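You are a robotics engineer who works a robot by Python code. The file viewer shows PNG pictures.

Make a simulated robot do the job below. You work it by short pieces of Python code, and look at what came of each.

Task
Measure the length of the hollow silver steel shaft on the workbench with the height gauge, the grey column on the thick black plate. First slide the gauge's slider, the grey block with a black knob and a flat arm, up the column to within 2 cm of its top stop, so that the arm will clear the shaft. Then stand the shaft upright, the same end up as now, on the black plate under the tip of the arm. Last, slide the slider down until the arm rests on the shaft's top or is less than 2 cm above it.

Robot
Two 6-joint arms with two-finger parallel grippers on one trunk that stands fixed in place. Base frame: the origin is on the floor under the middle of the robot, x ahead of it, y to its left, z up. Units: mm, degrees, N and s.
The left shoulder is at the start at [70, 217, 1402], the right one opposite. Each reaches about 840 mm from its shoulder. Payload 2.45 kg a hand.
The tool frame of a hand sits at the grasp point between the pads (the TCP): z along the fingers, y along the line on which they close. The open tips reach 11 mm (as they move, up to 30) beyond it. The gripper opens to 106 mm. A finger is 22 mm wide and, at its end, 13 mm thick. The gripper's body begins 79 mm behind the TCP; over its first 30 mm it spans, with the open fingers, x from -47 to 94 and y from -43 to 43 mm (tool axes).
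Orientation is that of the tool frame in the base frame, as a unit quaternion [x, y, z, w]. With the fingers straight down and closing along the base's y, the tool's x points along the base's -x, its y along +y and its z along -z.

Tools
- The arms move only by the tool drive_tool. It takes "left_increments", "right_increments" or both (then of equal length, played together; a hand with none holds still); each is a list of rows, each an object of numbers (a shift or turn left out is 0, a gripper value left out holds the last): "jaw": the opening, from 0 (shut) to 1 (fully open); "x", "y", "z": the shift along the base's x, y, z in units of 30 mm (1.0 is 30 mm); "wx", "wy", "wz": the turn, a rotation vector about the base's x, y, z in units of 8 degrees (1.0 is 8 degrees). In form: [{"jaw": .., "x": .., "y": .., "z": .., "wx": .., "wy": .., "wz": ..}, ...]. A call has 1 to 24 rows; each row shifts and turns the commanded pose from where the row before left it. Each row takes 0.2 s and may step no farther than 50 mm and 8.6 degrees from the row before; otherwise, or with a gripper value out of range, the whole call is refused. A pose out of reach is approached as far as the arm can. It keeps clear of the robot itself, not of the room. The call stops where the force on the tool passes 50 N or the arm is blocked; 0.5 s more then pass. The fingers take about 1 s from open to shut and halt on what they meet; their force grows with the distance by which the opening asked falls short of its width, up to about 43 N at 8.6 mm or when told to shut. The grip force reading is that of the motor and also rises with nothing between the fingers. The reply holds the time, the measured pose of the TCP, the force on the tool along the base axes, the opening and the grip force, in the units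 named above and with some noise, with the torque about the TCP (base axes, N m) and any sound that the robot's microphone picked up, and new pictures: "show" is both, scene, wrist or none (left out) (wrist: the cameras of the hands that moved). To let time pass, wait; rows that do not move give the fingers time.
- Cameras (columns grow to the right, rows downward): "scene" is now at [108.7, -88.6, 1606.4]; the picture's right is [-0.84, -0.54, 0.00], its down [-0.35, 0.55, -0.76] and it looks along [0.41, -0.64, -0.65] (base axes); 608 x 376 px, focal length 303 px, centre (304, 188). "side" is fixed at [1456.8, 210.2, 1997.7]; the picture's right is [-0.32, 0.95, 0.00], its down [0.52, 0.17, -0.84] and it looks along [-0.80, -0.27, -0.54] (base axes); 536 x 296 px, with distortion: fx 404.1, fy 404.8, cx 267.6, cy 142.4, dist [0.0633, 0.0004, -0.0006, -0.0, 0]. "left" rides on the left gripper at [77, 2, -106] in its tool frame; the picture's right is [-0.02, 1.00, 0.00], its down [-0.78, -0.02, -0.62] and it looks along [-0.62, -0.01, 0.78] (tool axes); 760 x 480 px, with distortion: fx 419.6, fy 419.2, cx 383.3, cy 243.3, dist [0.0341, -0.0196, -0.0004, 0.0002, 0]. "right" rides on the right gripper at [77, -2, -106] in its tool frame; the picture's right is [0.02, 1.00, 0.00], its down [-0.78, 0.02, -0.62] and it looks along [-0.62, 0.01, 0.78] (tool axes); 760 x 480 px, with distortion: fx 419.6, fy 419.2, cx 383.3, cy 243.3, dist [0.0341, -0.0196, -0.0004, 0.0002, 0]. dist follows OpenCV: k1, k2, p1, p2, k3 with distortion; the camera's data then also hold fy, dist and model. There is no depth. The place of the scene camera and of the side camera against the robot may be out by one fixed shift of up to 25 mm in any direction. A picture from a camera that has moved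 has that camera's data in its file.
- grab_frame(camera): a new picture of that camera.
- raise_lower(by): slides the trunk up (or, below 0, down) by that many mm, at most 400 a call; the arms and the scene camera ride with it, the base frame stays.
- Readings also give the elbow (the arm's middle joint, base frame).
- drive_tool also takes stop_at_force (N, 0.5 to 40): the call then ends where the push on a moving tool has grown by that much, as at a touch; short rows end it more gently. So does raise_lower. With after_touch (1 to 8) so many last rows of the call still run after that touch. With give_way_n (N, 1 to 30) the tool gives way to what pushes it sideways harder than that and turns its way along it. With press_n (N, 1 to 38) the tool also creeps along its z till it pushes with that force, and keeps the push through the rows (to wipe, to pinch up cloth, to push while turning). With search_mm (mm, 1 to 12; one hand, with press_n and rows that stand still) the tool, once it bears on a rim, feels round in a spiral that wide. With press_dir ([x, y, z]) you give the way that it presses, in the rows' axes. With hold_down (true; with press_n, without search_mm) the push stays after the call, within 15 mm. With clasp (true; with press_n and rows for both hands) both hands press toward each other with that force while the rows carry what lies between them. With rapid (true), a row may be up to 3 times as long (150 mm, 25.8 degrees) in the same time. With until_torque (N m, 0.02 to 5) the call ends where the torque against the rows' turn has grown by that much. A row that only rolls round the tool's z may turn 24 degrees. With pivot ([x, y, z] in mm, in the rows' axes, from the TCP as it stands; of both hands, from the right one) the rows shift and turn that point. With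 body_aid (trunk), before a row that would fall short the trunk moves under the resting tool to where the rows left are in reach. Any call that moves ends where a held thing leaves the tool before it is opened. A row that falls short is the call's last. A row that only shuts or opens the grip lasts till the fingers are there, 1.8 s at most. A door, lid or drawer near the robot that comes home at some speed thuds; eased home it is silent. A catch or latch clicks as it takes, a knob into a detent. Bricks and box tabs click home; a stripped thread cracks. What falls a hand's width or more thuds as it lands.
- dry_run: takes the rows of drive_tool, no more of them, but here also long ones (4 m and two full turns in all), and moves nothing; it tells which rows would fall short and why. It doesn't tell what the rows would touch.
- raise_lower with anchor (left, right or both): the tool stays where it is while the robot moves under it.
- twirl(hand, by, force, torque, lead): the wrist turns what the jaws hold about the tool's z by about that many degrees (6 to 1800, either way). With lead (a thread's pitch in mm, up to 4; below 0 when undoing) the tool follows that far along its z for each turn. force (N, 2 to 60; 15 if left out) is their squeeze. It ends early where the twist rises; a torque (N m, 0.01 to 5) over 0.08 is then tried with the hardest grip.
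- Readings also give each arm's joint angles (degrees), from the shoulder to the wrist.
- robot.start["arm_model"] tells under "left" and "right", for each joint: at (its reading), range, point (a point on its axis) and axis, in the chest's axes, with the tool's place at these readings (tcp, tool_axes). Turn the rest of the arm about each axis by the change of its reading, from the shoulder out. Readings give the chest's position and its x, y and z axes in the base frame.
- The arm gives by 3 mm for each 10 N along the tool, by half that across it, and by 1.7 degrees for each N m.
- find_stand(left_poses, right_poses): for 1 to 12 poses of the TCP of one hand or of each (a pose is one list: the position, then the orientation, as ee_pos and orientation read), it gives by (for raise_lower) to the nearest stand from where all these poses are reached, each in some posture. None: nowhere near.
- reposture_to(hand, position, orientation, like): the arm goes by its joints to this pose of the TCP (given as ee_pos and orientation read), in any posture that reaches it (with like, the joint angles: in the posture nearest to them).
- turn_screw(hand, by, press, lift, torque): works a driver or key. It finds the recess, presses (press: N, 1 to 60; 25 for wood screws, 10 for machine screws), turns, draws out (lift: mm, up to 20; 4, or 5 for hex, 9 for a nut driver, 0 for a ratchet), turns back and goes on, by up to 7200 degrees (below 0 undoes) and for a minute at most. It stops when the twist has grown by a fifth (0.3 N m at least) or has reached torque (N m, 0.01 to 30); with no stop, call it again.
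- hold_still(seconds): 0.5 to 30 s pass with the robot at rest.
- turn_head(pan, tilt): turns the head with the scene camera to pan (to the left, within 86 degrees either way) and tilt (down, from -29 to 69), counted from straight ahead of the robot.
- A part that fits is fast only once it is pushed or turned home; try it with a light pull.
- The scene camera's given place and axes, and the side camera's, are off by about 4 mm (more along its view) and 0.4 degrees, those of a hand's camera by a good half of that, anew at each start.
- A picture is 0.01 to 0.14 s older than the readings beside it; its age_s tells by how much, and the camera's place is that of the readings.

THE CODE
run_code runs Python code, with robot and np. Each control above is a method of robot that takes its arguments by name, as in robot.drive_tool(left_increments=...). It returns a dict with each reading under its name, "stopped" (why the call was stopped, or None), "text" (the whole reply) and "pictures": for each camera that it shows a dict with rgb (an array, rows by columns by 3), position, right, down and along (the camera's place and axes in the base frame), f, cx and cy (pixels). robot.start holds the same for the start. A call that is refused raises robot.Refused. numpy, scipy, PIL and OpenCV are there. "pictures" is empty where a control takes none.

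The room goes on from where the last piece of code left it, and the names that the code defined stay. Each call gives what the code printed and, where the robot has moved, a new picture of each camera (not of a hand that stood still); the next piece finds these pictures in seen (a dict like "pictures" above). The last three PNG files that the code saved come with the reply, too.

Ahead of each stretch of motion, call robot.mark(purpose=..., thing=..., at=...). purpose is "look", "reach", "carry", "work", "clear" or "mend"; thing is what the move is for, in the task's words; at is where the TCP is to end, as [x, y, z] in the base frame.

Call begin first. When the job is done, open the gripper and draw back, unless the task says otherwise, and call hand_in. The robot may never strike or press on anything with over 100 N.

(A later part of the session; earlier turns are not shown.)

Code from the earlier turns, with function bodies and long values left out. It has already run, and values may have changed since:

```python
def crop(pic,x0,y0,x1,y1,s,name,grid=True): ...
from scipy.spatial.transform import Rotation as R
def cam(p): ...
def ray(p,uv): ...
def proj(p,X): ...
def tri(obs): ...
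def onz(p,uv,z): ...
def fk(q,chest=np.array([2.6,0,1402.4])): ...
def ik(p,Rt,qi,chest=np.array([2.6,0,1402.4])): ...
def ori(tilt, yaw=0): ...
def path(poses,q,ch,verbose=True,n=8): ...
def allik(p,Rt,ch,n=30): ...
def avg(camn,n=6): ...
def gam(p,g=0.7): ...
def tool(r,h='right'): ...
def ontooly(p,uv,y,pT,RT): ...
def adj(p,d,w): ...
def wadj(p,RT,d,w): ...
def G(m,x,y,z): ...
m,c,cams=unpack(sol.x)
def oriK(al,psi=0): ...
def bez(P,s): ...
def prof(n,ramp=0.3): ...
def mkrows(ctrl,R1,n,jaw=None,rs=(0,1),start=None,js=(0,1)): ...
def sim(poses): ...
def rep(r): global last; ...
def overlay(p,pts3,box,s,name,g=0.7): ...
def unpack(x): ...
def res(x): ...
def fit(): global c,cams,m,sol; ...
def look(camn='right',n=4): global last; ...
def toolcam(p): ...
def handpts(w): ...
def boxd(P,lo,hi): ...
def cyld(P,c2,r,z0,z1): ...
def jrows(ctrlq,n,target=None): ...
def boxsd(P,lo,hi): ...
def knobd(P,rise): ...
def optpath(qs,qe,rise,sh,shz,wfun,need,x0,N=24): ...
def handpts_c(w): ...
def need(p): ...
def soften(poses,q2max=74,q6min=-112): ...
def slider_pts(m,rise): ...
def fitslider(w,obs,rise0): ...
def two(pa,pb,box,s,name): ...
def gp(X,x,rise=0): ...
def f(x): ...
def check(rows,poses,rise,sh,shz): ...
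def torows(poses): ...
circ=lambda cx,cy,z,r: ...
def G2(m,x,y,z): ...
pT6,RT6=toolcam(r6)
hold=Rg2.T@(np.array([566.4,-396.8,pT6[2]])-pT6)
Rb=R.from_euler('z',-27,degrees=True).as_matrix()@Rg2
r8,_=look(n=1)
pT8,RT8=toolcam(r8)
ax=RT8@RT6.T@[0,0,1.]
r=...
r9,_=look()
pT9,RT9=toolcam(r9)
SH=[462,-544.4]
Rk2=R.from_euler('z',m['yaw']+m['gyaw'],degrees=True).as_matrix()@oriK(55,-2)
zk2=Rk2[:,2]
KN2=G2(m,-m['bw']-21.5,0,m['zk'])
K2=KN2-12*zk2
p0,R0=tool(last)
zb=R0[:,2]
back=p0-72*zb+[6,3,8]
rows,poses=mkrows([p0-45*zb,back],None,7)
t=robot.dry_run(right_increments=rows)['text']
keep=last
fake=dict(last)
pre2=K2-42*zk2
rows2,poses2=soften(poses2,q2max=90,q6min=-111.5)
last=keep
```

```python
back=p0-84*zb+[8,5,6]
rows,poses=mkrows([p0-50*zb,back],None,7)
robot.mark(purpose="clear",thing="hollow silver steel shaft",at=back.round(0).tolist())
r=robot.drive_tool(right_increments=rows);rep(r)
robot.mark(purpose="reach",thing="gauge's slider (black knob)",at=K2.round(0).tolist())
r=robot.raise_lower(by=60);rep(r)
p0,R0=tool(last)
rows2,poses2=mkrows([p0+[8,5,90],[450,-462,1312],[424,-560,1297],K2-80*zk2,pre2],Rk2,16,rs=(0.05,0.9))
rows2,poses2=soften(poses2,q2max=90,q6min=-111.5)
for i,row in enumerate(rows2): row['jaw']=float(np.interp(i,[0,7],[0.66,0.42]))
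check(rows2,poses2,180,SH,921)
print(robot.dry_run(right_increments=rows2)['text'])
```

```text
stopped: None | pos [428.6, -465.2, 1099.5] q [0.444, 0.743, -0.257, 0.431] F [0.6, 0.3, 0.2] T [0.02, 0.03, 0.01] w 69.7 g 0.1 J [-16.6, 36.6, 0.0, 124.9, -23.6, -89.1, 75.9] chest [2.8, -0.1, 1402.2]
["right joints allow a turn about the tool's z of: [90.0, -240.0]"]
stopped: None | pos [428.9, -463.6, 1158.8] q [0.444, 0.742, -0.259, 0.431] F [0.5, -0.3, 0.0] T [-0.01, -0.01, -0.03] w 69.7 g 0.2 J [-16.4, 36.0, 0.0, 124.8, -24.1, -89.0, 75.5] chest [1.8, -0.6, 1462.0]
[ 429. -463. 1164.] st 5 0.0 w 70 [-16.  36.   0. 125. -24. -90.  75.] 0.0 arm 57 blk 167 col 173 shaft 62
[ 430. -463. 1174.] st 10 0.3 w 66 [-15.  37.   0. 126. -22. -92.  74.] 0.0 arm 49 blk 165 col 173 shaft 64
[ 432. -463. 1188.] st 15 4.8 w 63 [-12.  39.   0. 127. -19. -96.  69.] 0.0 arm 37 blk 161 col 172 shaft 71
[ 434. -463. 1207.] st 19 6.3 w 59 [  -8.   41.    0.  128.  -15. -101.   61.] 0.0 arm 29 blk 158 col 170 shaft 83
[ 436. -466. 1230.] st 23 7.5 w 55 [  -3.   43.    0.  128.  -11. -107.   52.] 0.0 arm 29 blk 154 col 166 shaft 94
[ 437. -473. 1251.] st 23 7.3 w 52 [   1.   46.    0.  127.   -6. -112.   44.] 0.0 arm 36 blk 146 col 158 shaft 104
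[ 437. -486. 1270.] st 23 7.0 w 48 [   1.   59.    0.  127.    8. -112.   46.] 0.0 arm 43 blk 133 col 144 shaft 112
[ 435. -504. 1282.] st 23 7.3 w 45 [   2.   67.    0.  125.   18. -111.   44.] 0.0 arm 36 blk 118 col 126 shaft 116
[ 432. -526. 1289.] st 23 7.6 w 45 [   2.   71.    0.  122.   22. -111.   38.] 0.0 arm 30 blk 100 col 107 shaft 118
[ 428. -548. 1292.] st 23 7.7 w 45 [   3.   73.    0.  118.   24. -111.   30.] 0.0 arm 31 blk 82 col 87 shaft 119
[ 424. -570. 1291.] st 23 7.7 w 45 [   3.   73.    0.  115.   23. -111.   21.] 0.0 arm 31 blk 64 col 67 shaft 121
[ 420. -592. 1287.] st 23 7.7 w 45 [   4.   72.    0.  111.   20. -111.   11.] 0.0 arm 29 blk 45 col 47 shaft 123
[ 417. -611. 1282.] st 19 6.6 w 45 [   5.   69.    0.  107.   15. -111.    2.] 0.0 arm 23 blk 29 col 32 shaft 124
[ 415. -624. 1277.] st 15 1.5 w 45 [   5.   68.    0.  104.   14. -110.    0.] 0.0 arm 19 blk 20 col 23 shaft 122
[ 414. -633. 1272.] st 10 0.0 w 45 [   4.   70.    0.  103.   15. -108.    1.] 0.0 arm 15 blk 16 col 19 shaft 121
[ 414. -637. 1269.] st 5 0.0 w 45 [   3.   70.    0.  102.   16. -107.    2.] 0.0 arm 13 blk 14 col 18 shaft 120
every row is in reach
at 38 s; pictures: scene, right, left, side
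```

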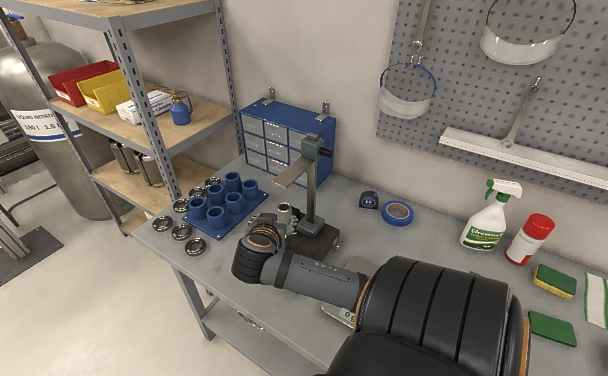

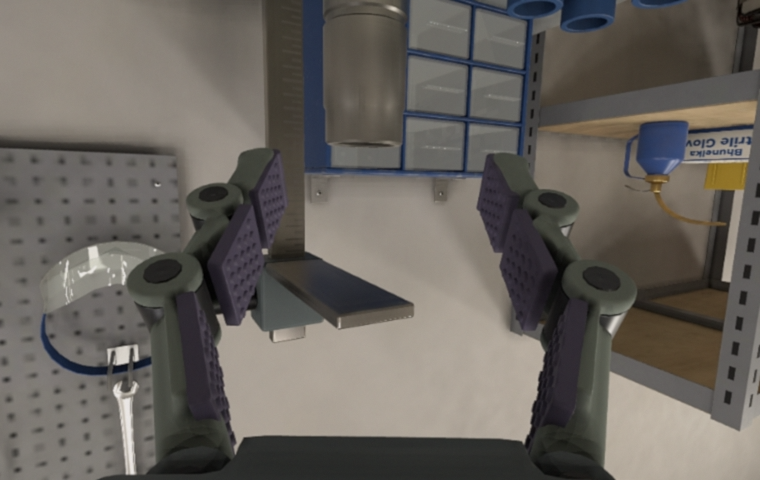

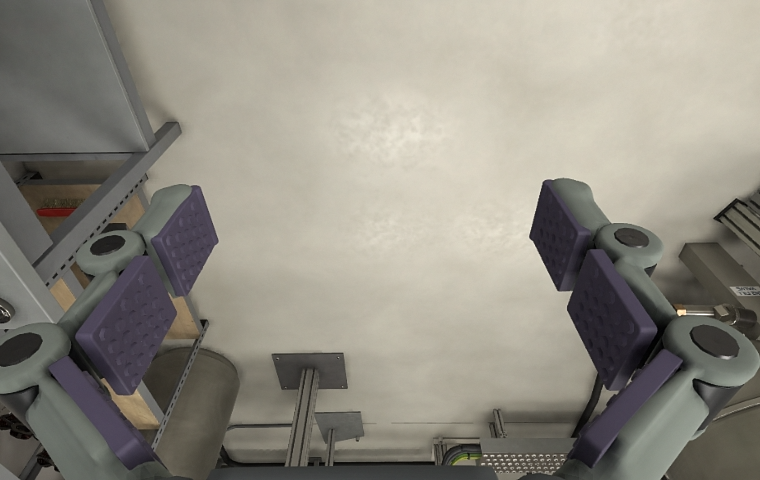

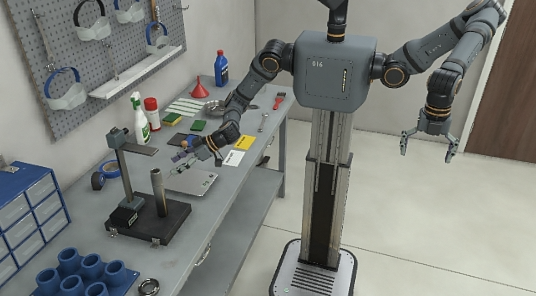

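```python
r10,_=look();pT10,RT10=toolcam(r10);w10=wadj(r10,RT10,c[15:18],c[18:21])
sd10,_=look('side',6);sc10,_=look('scene',6)
armp=[G2(m,x,m['al'],z) for x in(-m['aw'],m['aw']) for z in (m['za'],m['za']-m['at'])]
ztop=1088.8+(pT8[2]-pT6[2])
overlay(w10,armp+circ(*SH,ztop,17.5),(290,100,440,350),5,'a.png')
csd=adj(sd10,c[0:3]+c[9:12],c[12:15]);csc=adj(sc10,c[0:3]+c[3:6],c[6:9])
overlay(csd,armp+[np.r_[SH,ztop],np.r_[SH,921]],(100,120,200,250),8,'b.png')
overlay(csc,armp+[np.r_[SH,ztop]],(255,125,345,240),8,'c.png')
print(ztop)
```

```text
1128.7931589680063
at 38 s; pictures: a.png, b.png, c.png
```

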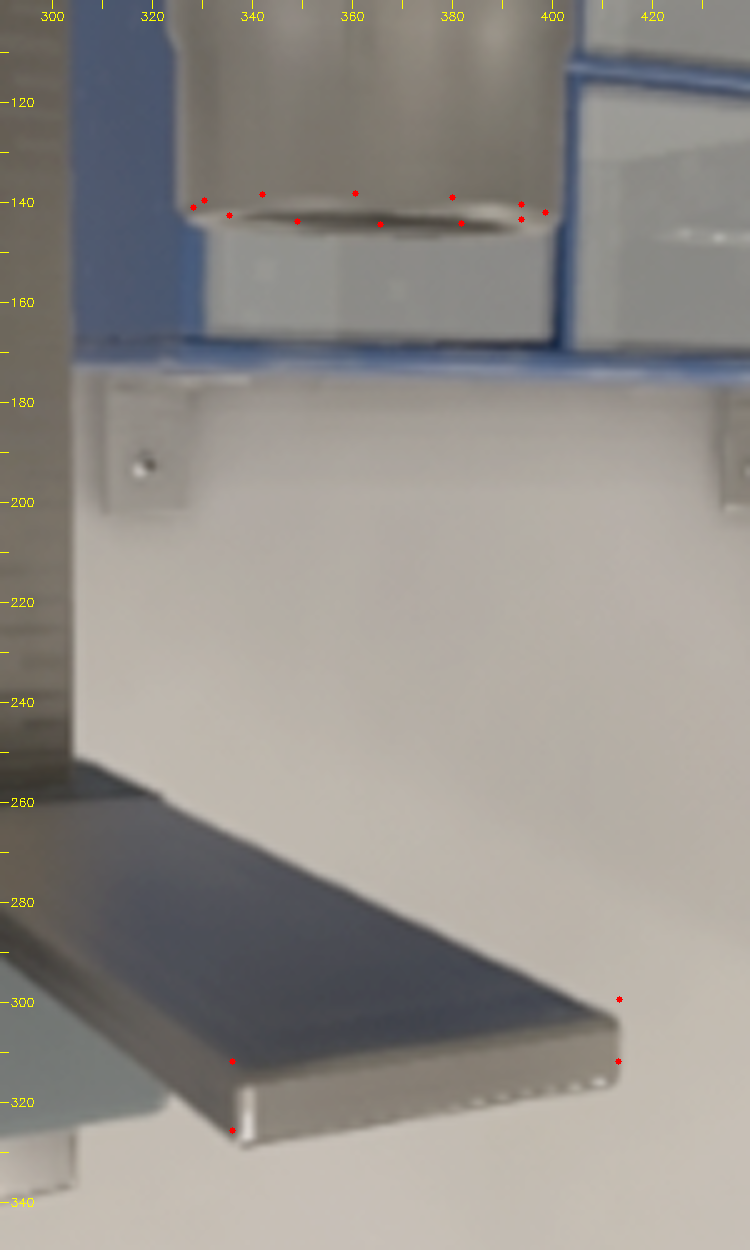

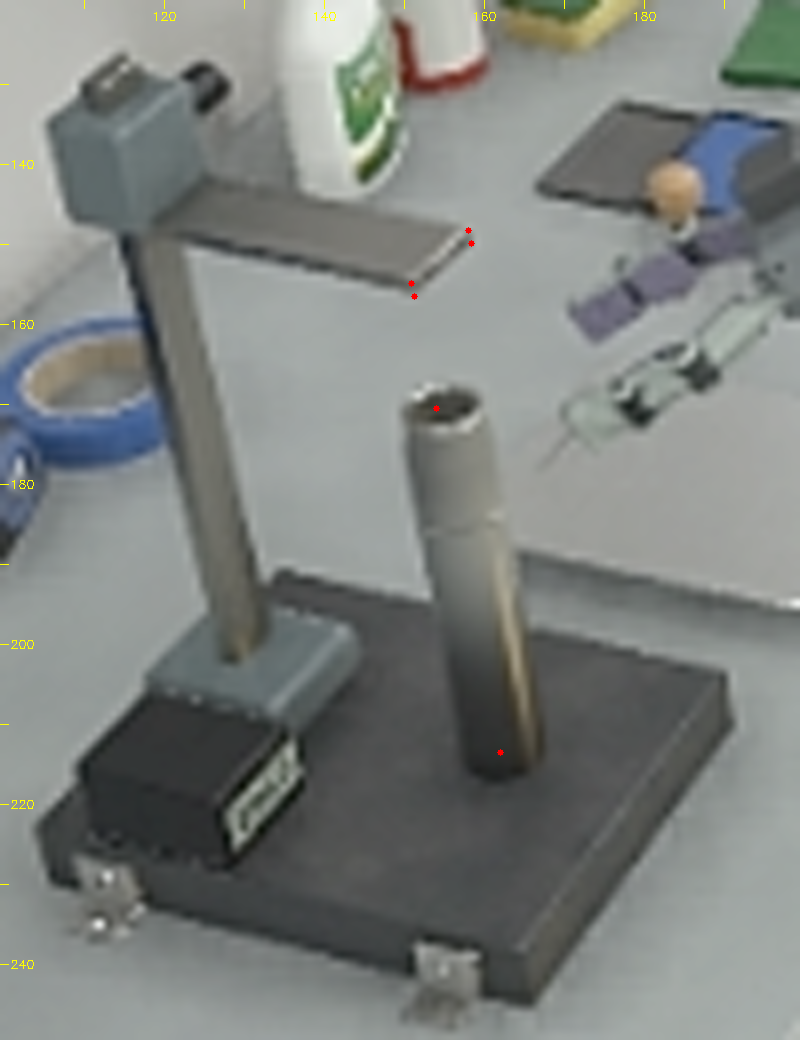

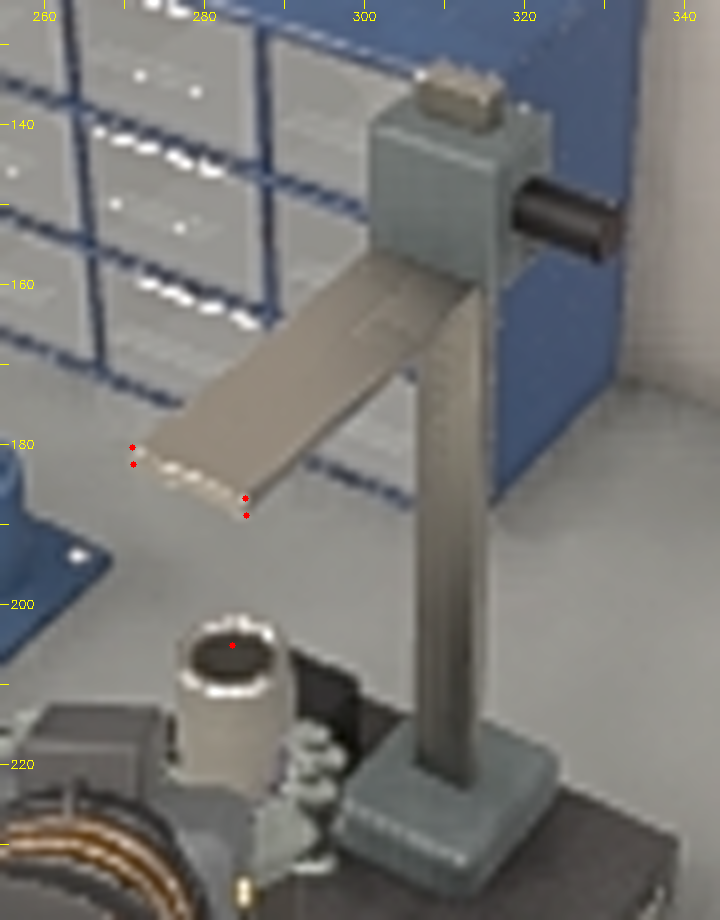

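```python
r=robot.drive_tool(right_increments=rows2);rep(r)
r11,_=look();pT11,RT11=toolcam(r11);w11=wadj(r11,RT11,c[15:18],c[18:21]);print(pT11.round(1))
sl=[G2(m,-m['kl'],0,m['zk']),G2(m,-m['bw'],0,m['zk']),G2(m,-m['bw'],m['bd'],m['zb1']),G2(m,m['bw'],m['bd'],m['zb1'])]
overlay(w11,sl,(290,70,490,330),4,'a.png')
```

```text
stopped: None | pos [413.0, -637.1, 1269.1] q [0.022, 0.887, -0.461, -0.024] F [-0.2, 0.4, -1.2] T [0.02, -0.02, 0.0] w 44.7 g 0.1 J [2.3, 71.4, 0.0, 102.6, 16.9, -106.9, 2.8] chest [3.3, 0.9, 1462.8]
["right joints allow a turn about the tool's z of: [170.0, -170.0]"]
[ 413.5 -637.3 1268.4]
at 42 s; pictures: scene, right, side, a.png
```

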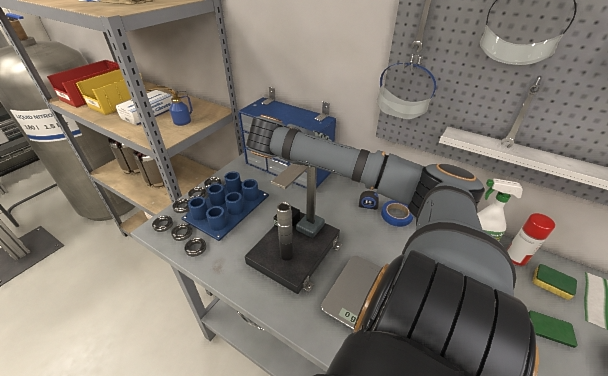

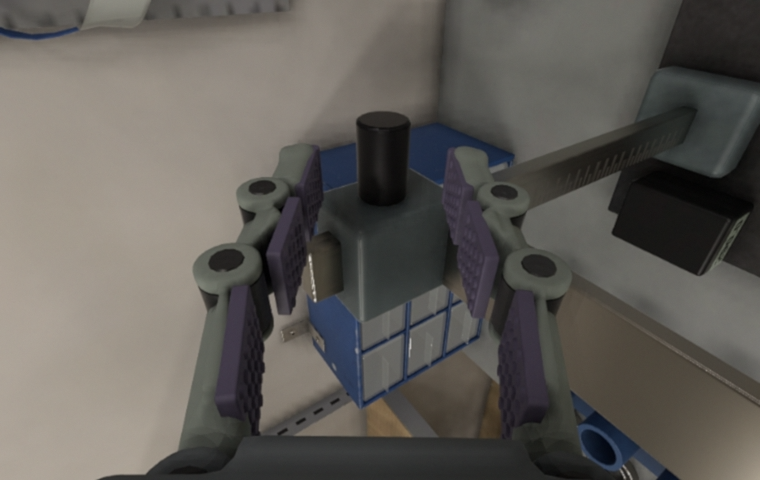

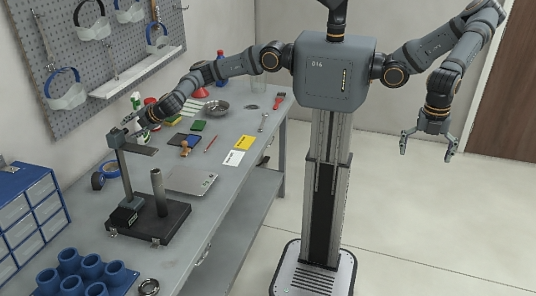

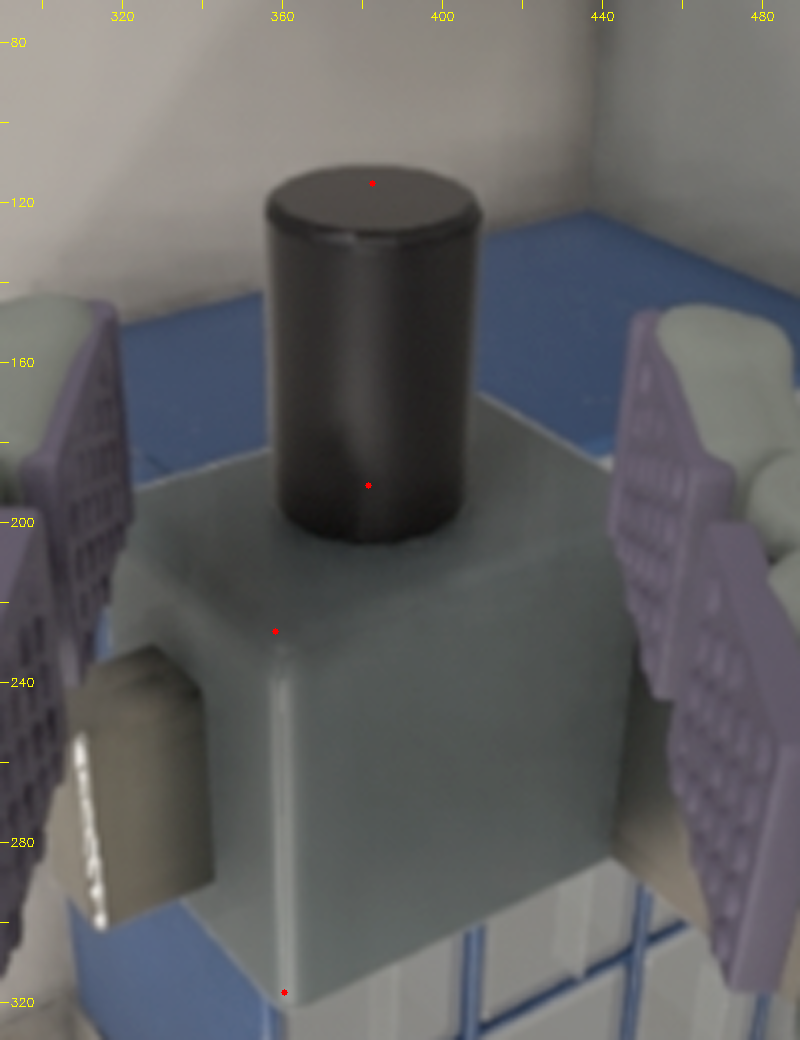

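```python
tgt=K2+[1,0,0]+(tool(last)[0]-pT11)
rows,poses=mkrows([tgt],Rk2,5,jaw=0.33)
r=robot.drive_tool(right_increments=rows);rep(r)
r12,_=look();pT12,RT12=toolcam(r12);w12=wadj(r12,RT12,c[15:18],c[18:21]);print(pT12.round(1))
overlay(w12,sl,(290,120,490,400),4,'a.png')
```

```text
stopped: None | pos [412.5, -671.4, 1246.6] q [0.024, 0.886, -0.463, -0.024] F [0.4, 0.0, 0.4] T [0.02, -0.03, 0.02] w 34.8 g 0.0 J [-0.7, 72.7, 0.0, 96.8, 17.8, -99.5, 4.0] chest [3.3, 0.7, 1462.8]
["right joints allow a turn about the tool's z of: [170.0, -170.0]"]
[ 412.1 -670.1 1246.4]
at 44 s; pictures: scene, right, side, a.png
```

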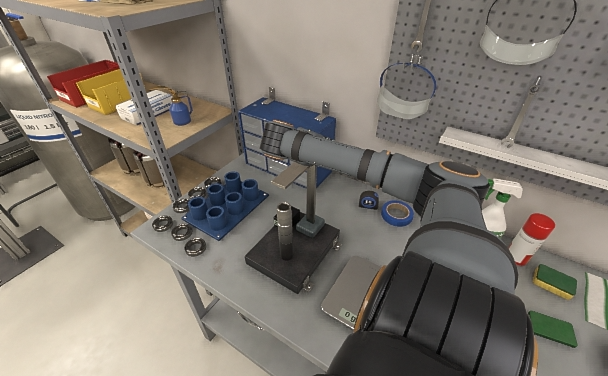

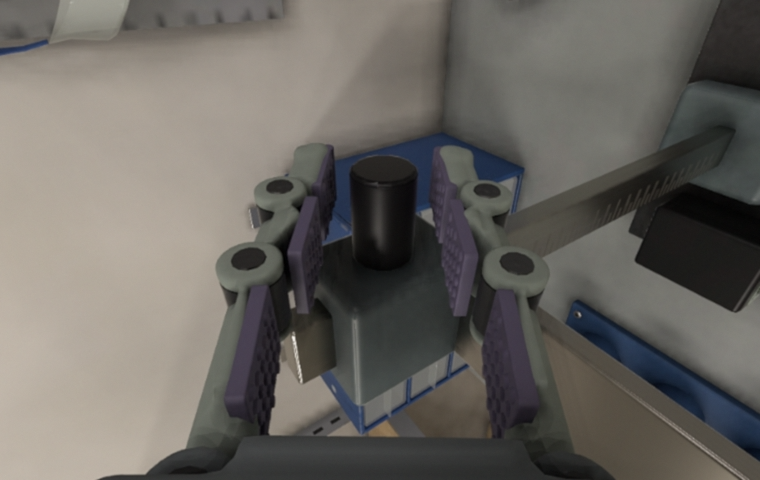

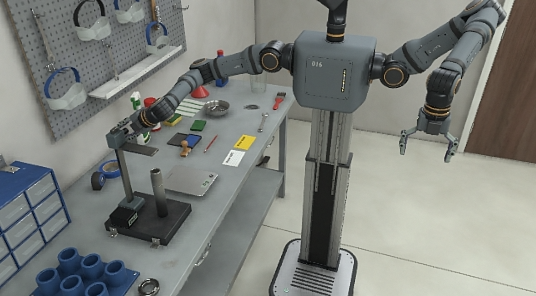

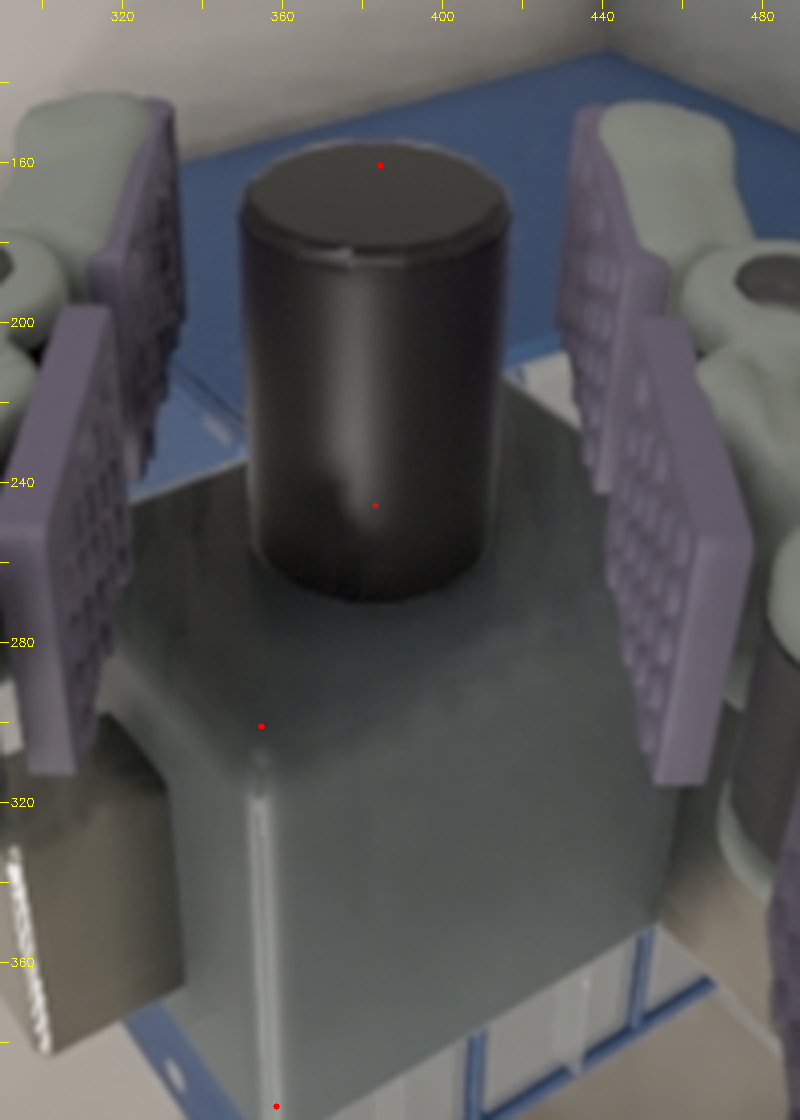

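```python
r=robot.drive_tool(right_increments=[dict(jaw=0.0)]);rep(r)
if 18<r['right_width']<24 and np.linalg.norm(r['right_force'])<8:
    pg3=tool(last)[0].copy()
    robot.mark(purpose="work",thing="gauge's slider",at=(pg3-[0,0,80]).round(0).tolist())
    rows,poses=mkrows([pg3-[0,0,70]],None,10)
    r=robot.drive_tool(right_increments=rows);rep(r)
    r13,_=look();sd13,_=look('side',6);sc13,_=look('scene',6)
    print(toolcam(r13)[0].round(1))
    two(sd10,sd13,(100,120,185,235),8,'b.png')
    two(sc10,sc13,(255,125,345,270),7,'c.png')
    crop(gam(r13),560,100,760,480,3,'d.png')
```

```text
stopped: None | pos [412.0, -671.4, 1246.2] q [0.023, 0.886, -0.462, -0.024] F [0.0, 0.5, 0.1] T [-0.03, 0.04, 0.04] w 21.3 g 43.2 J [-1.0, 72.9, 0.0, 96.8, 18.1, -99.5, 4.1] chest [3.3, 0.7, 1462.8]
["right joints allow a turn about the tool's z of: [170.0, -170.0]"]
stopped: None | pos [411.2, -670.8, 1176.8] q [0.02, 0.885, -0.464, -0.024] F [-1.1, 0.5, 3.1] T [-0.06, 0.21, -0.01] w 21.3 g 43.1 J [-0.2, 60.1, 0.0, 91.5, 4.8, -94.9, 1.2] chest [3.2, -0.5, 1462.9]
["right joints allow a turn about the tool's z of: [170.0, -170.0]"]
[ 410.2 -671.1 1177.8]
at 48 s; pictures: scene, right, side, t2.png, c.png, d.png
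```

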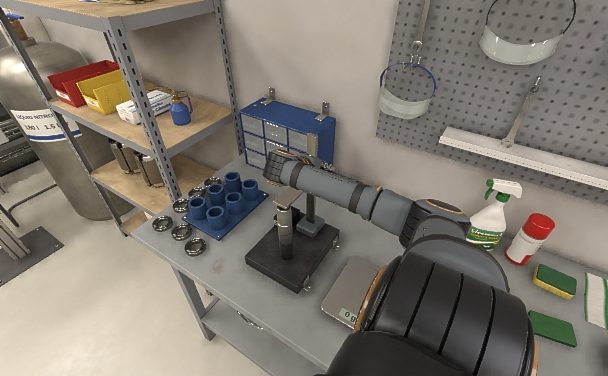

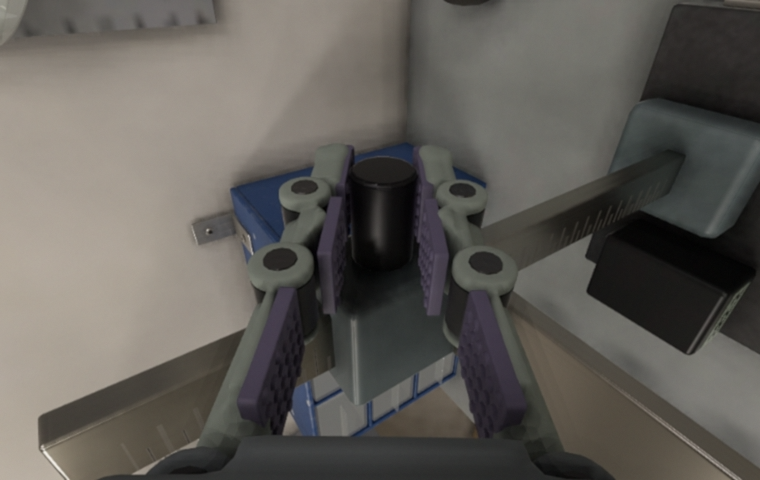

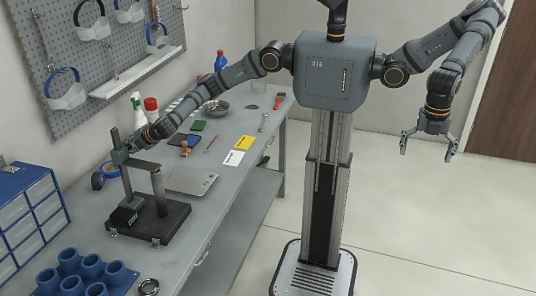

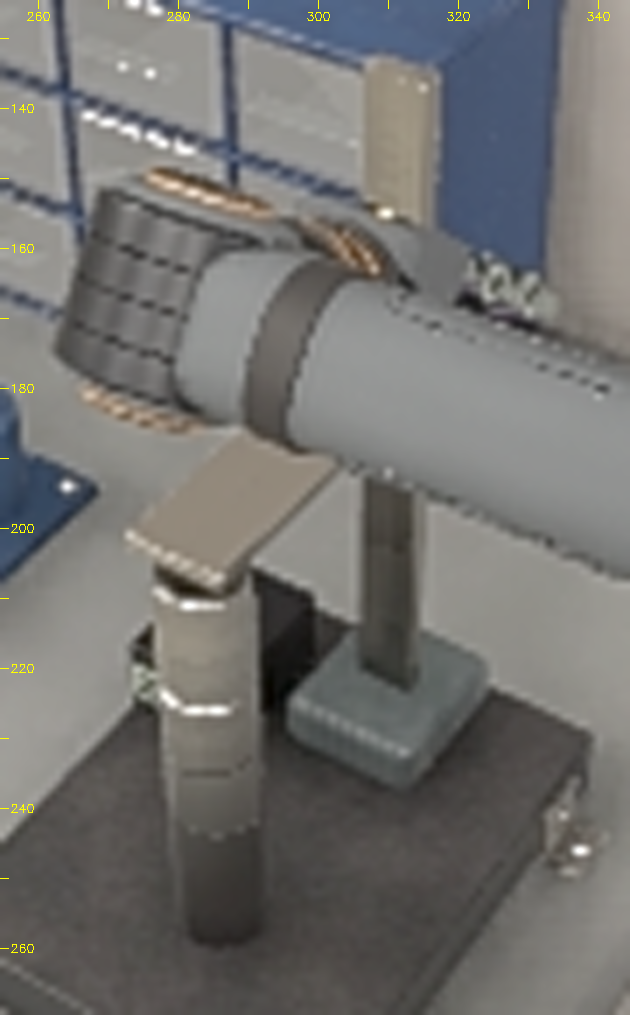

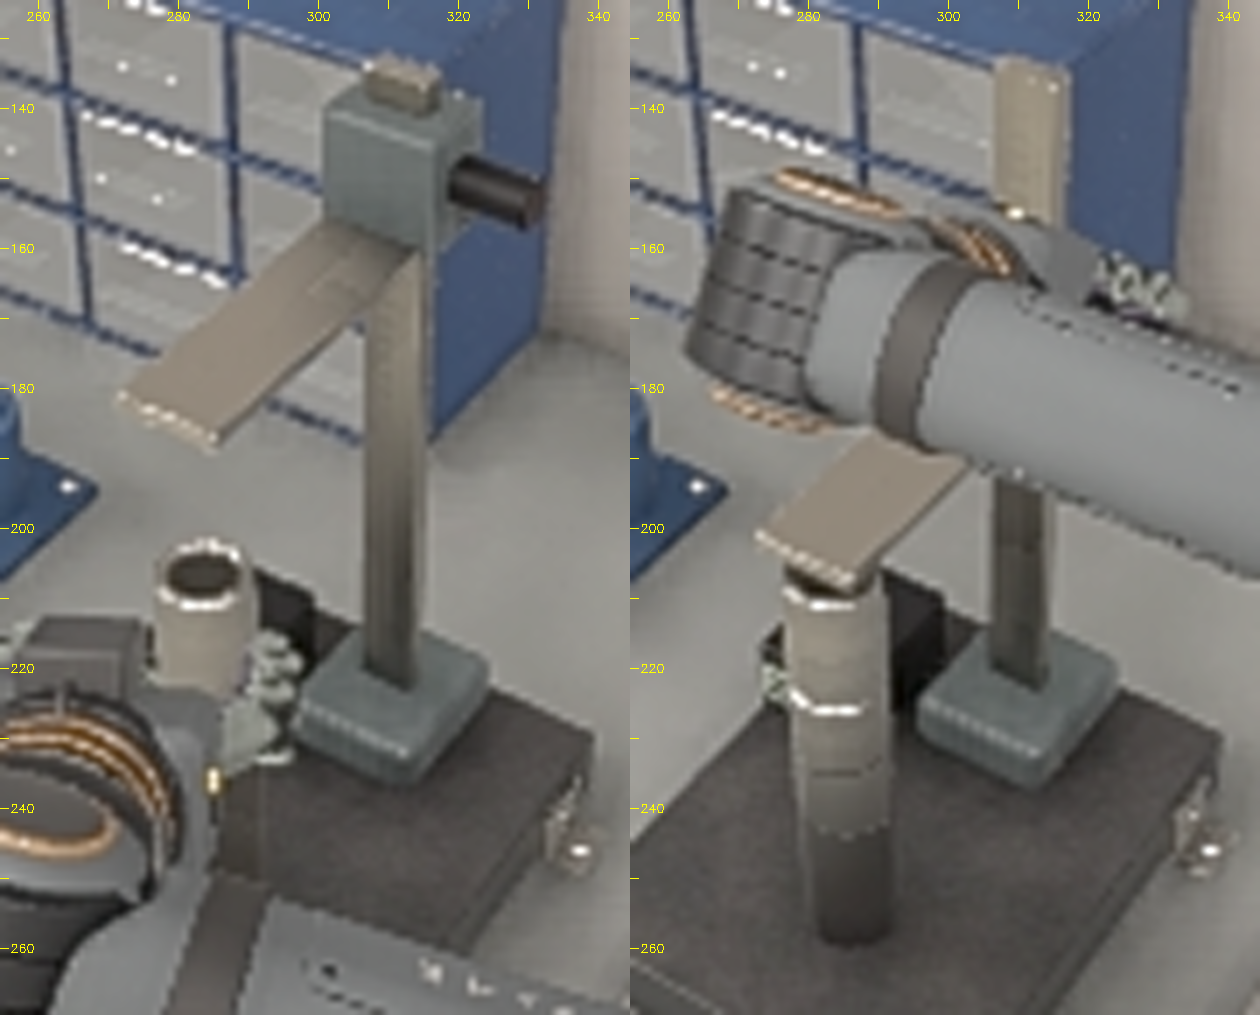

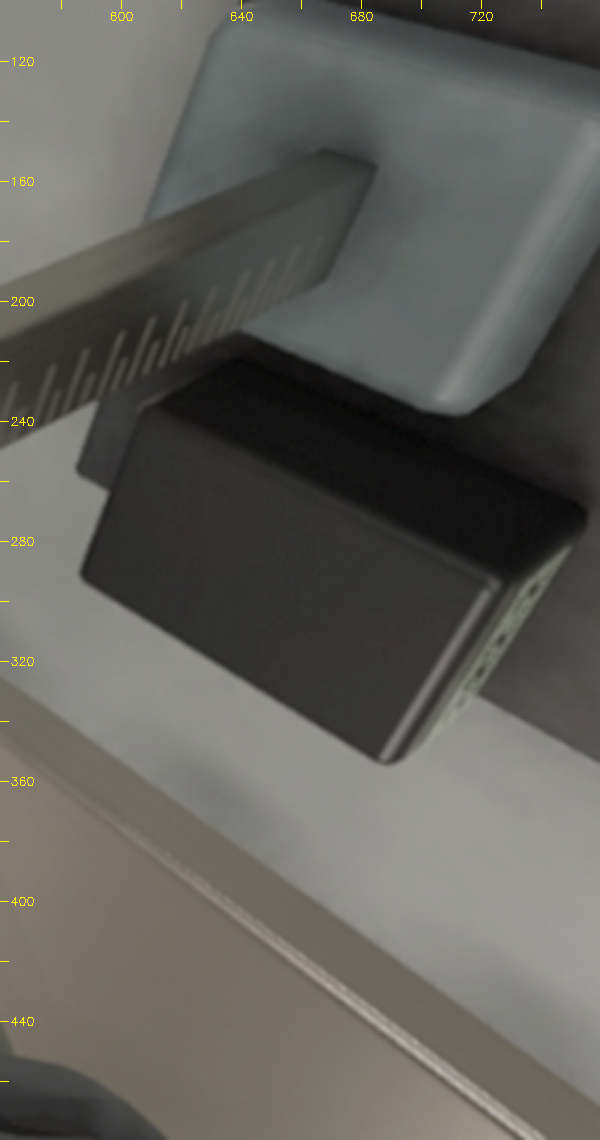

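```python
rows=[dict(z=-d/30) for d in (2.5,2.5,2,1.5,1,0.8,0.7,0.6,0.6,0.6,0.6,0.6)]
r=robot.drive_tool(right_increments=rows,stop_at_force=3.5);rep(r)
print(tool(last)[0]-pg3)
r14,_=look();sd14,_=look('side',6);sc14,_=look('scene',6);print(toolcam(r14)[0].round(1))
two(sd13,sd14,(100,120,185,235),8,'b.png')
two(sc13,sc14,(255,125,345,270),7,'c.png')
import os
for f_ in('t1.png','t2.png'): os.remove(f_)
```

```text
stopped: stopped in row 12 (right hand): the force on the tool changed by as much as was asked; the commanded pose now lies on the row's line, as far along as the tool got | pos [410.6, -670.6, 1166.1] q [0.021, 0.885, -0.464, -0.025] F [0.1, 1.4, 1.0] T [-0.02, 0.07, 0.15] w 21.3 g 42.8 J [-0.1, 58.2, 0.0, 90.5, 2.9, -93.9, 1.0] chest [3.7, -0.9, 1462.8]
["right joints allow a turn about the tool's z of: [170.0, -170.0]", "stopped in row 12 (right hand): the force on the tool changed by as much as was asked; the commanded pose now lies on the row's line, as far along as the tool got"]
[ -1.4   0.8 -80.1]
[ 411.5 -672.  1166. ]
at 51 s; pictures: scene, right, side, b.png, c.png
```

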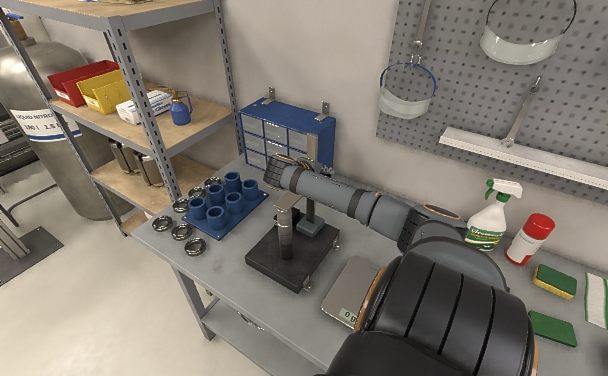

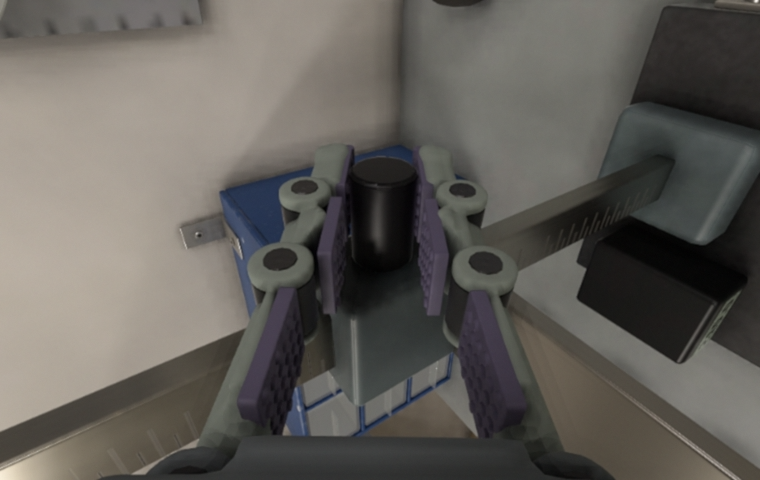

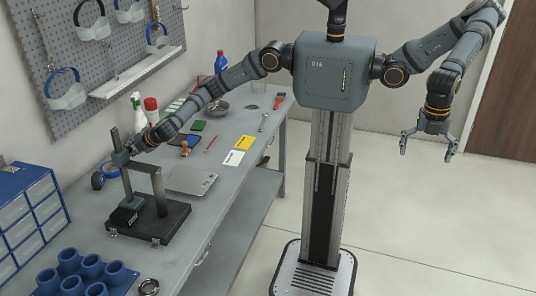

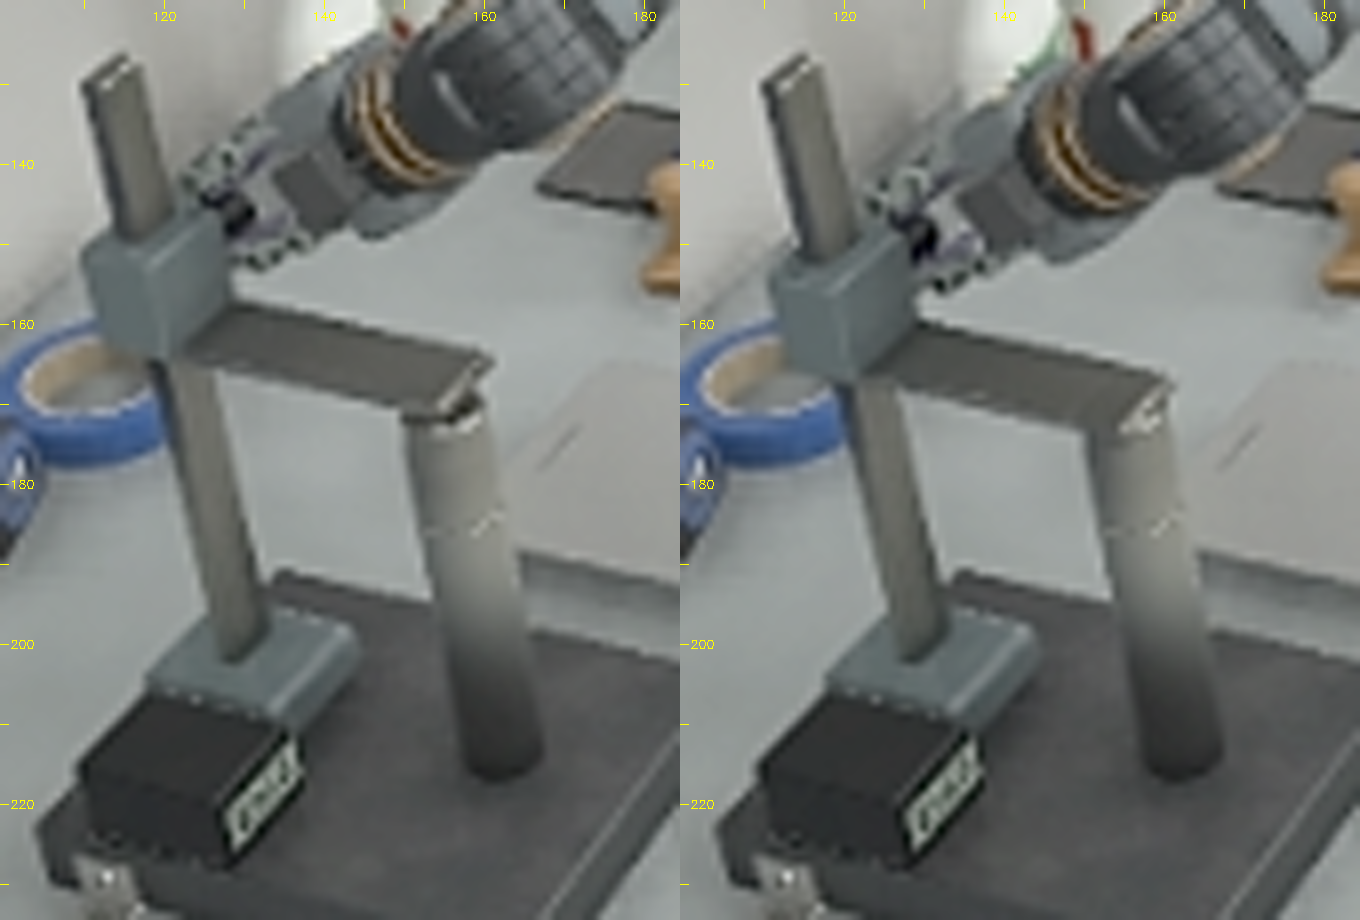

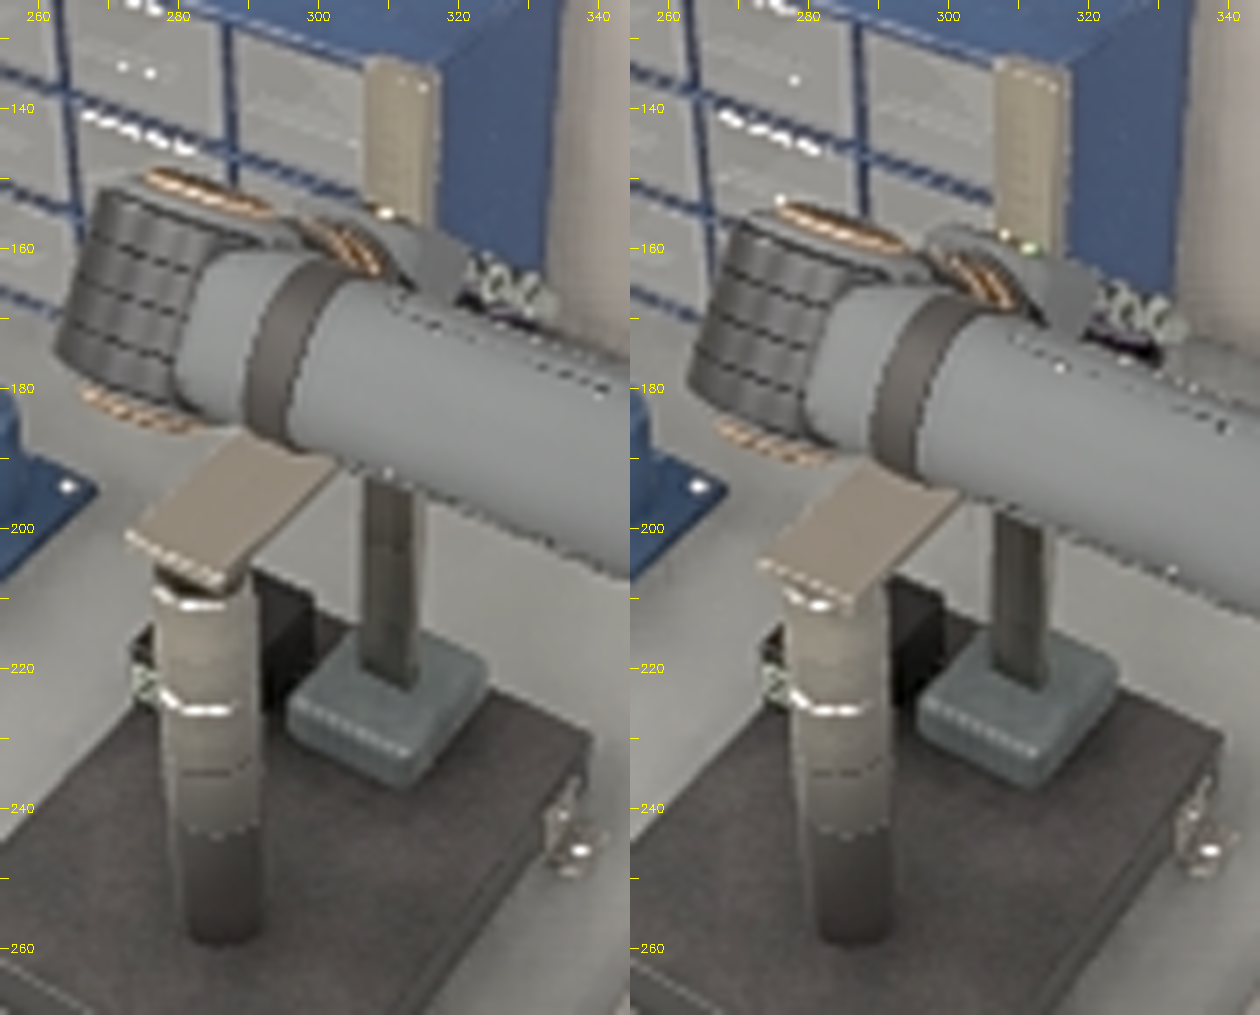

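```python
p0,R0=tool(last)
end=p0-140*zk2+[-12,0,5]
robot.mark(purpose="clear",thing="gauge's slider",at=end.round(0).tolist())
r=robot.drive_tool(right_increments=[dict(jaw=0.42)]);rep(r)
p0,R0=tool(last)
rows,poses=mkrows([p0-50*zk2+[-6,0,0],end],Rk2,9)
rows,poses=soften(poses,q2max=90,q6min=-112)
check(rows,poses,100,SH,921)
print(robot.dry_run(right_increments=rows)['text'])
```

```text
stopped: None | pos [412.7, -670.6, 1164.7] q [0.023, 0.886, -0.462, -0.022] F [-0.3, -0.3, 0.3] T [0.02, 0.01, -0.03] w 44.3 g 0.0 J [0.0, 58.2, 0.0, 90.3, 3.3, -93.7, 1.2] chest [2.2, -1.1, 1462.7]
["right joints allow a turn about the tool's z of: [170.0, -170.0]"]
[ 412. -665. 1168.] st 6 0.0 w 44 [  0.  58.   0.  91.   3. -95.   1.] 0.0 arm 5 blk 9 col 12 shaft 53
[ 412. -654. 1176.] st 14 0.0 w 44 [ -0.  58.   0.  94.   4. -97.   2.] 0.0 arm 8 blk 11 col 14 shaft 52
[ 411. -638. 1189.] st 21 0.0 w 44 [  -1.   59.    0.   98.    4. -101.    2.] 0.0 arm 16 blk 16 col 20 shaft 49
[ 410. -621. 1201.] st 21 0.0 w 44 [  -0.   59.    0.  101.    5. -105.    2.] 0.0 arm 25 blk 27 col 25 shaft 53
[ 409. -605. 1214.] st 21 0.0 w 44 [   0.   59.    0.  105.    4. -108.    2.] 0.0 arm 37 blk 44 col 35 shaft 60
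[ 408. -588. 1226.] st 21 0.0 w 44 [   2.   58.    0.  108.    3. -112.    1.] 0.0 arm 49 blk 63 col 49 shaft 68
[ 408. -572. 1239.] st 21 3.4 w 44 [  -1.   64.    0.  113.   10. -112.    6.] 0.0 arm 61 blk 83 col 64 shaft 75
[ 407. -561. 1247.] st 14 2.0 w 44 [  -3.   68.    0.  116.   15. -112.   10.] 0.0 arm 69 blk 97 col 74 shaft 81
[ 407. -556. 1251.] st 6 0.8 w 44 [  -3.   70.    0.  117.   18. -112.   12.] 0.0 arm 73 blk 103 col 79 shaft 84
every row is in reach
at 52 s; pictures: scene, right, side
```

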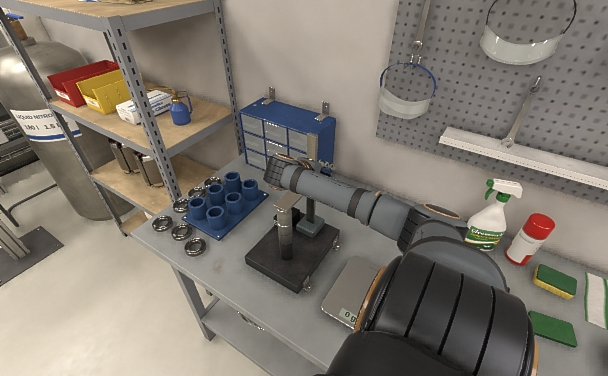

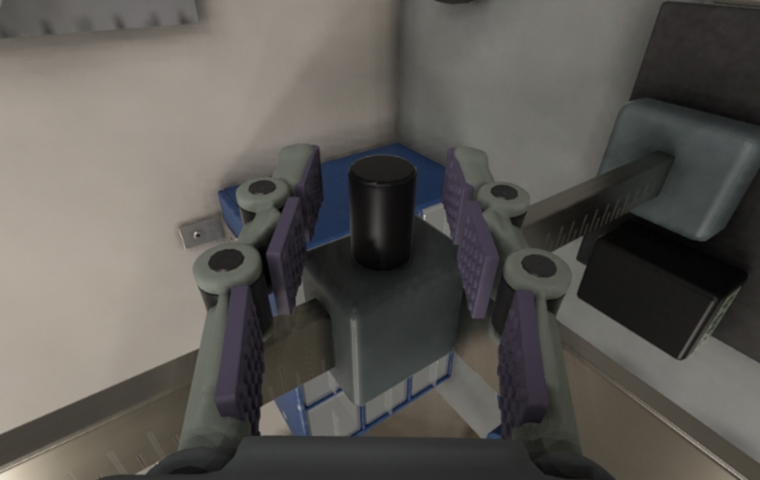

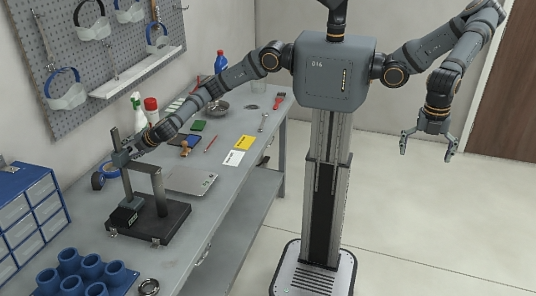

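```python
end=np.array([428,-515,1275.])
rows,poses=mkrows([p0-70*zk2+[-10,0,0],p0-130*zk2+[-8,0,0],end],Rk2,11)
rows,poses=soften(poses,q2max=90,q6min=-112)
for i,row in enumerate(rows): row['jaw']=float(np.interp(i,[5,10],[0.42,1.0]))
check(rows,poses,100,SH,921)
t=robot.dry_run(right_increments=rows)['text'];print(t)
if t.startswith('every row'):
    robot.mark(purpose="clear",thing="gauge's slider",at=end.tolist())
    r=robot.drive_tool(right_increments=rows);rep(r)
    r15,_=look();sd15,_=look('side',6);sc15,_=look('scene',6)
    crop(gam(sd15),100,120,185,235,8,'a.png');crop(gam(sc15),245,125,345,290,6,'b.png');crop(gam(r15),380,0,760,380,3,'c.png')
```

```text
[ 412. -666. 1168.] st 6 0.0 w 45 [  0.  58.   0.  91.   3. -95.   1.] 0.0 arm 5 blk 9 col 12 shaft 53
[ 411. -655. 1176.] st 13 0.0 w 45 [ -0.  59.   0.  94.   4. -97.   2.] 0.0 arm 8 blk 11 col 14 shaft 52
[ 411. -639. 1187.] st 20 0.0 w 45 [  -1.   59.    0.   98.    4. -101.    2.] 0.0 arm 15 blk 15 col 19 shaft 48
[ 411. -620. 1200.] st 23 0.0 w 45 [  -0.   59.    0.  101.    4. -105.    2.] 0.0 arm 24 blk 26 col 25 shaft 52
[ 411. -601. 1213.] st 23 0.0 w 45 [   1.   57.    0.  105.    2. -109.    1.] 0.0 arm 36 blk 45 col 37 shaft 58
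[ 413. -583. 1226.] st 23 0.6 w 45 [   3.   56.    0.  108.    0. -112.   -1.] 0.0 arm 48 blk 66 col 52 shaft 66
[ 416. -564. 1240.] st 23 4.2 w 57 [   1.   59.    0.  113.    5. -112.    3.] 0.0 arm 57 blk 93 col 68 shaft 68
[ 420. -546. 1253.] st 23 3.9 w 69 [  -0.   63.    0.  118.   11. -112.    6.] 0.0 arm 68 blk 119 col 85 shaft 77
[ 424. -530. 1264.] st 20 3.2 w 81 [  -0.   66.    0.  121.   15. -112.    9.] 0.0 arm 79 blk 140 col 101 shaft 88
[ 427. -520. 1271.] st 13 2.1 w 94 [   1.   67.    0.  123.   17. -112.    9.] 0.0 arm 88 blk 156 col 112 shaft 98
[ 428. -515. 1275.] st 6 1.0 w 106 [   1.   67.    0.  123.   18. -112.   10.] 0.0 arm 93 blk 165 col 118 shaft 104
every row is in reach
stopped: None | pos [428.9, -514.8, 1276.2] q [-0.034, 0.901, -0.424, 0.085] F [-0.7, 0.0, 0.0] T [0.0, -0.02, 0.04] w 105.9 g 0.0 J [1.0, 67.3, 0.0, 123.5, 18.0, -112.1, 9.9] chest [2.3, -0.6, 1462.7]
["right joints allow a turn about the tool's z of: [160.0, -180.0]"]
at 55 s; pictures: scene, right, side, a.png, b.png, c.png
```

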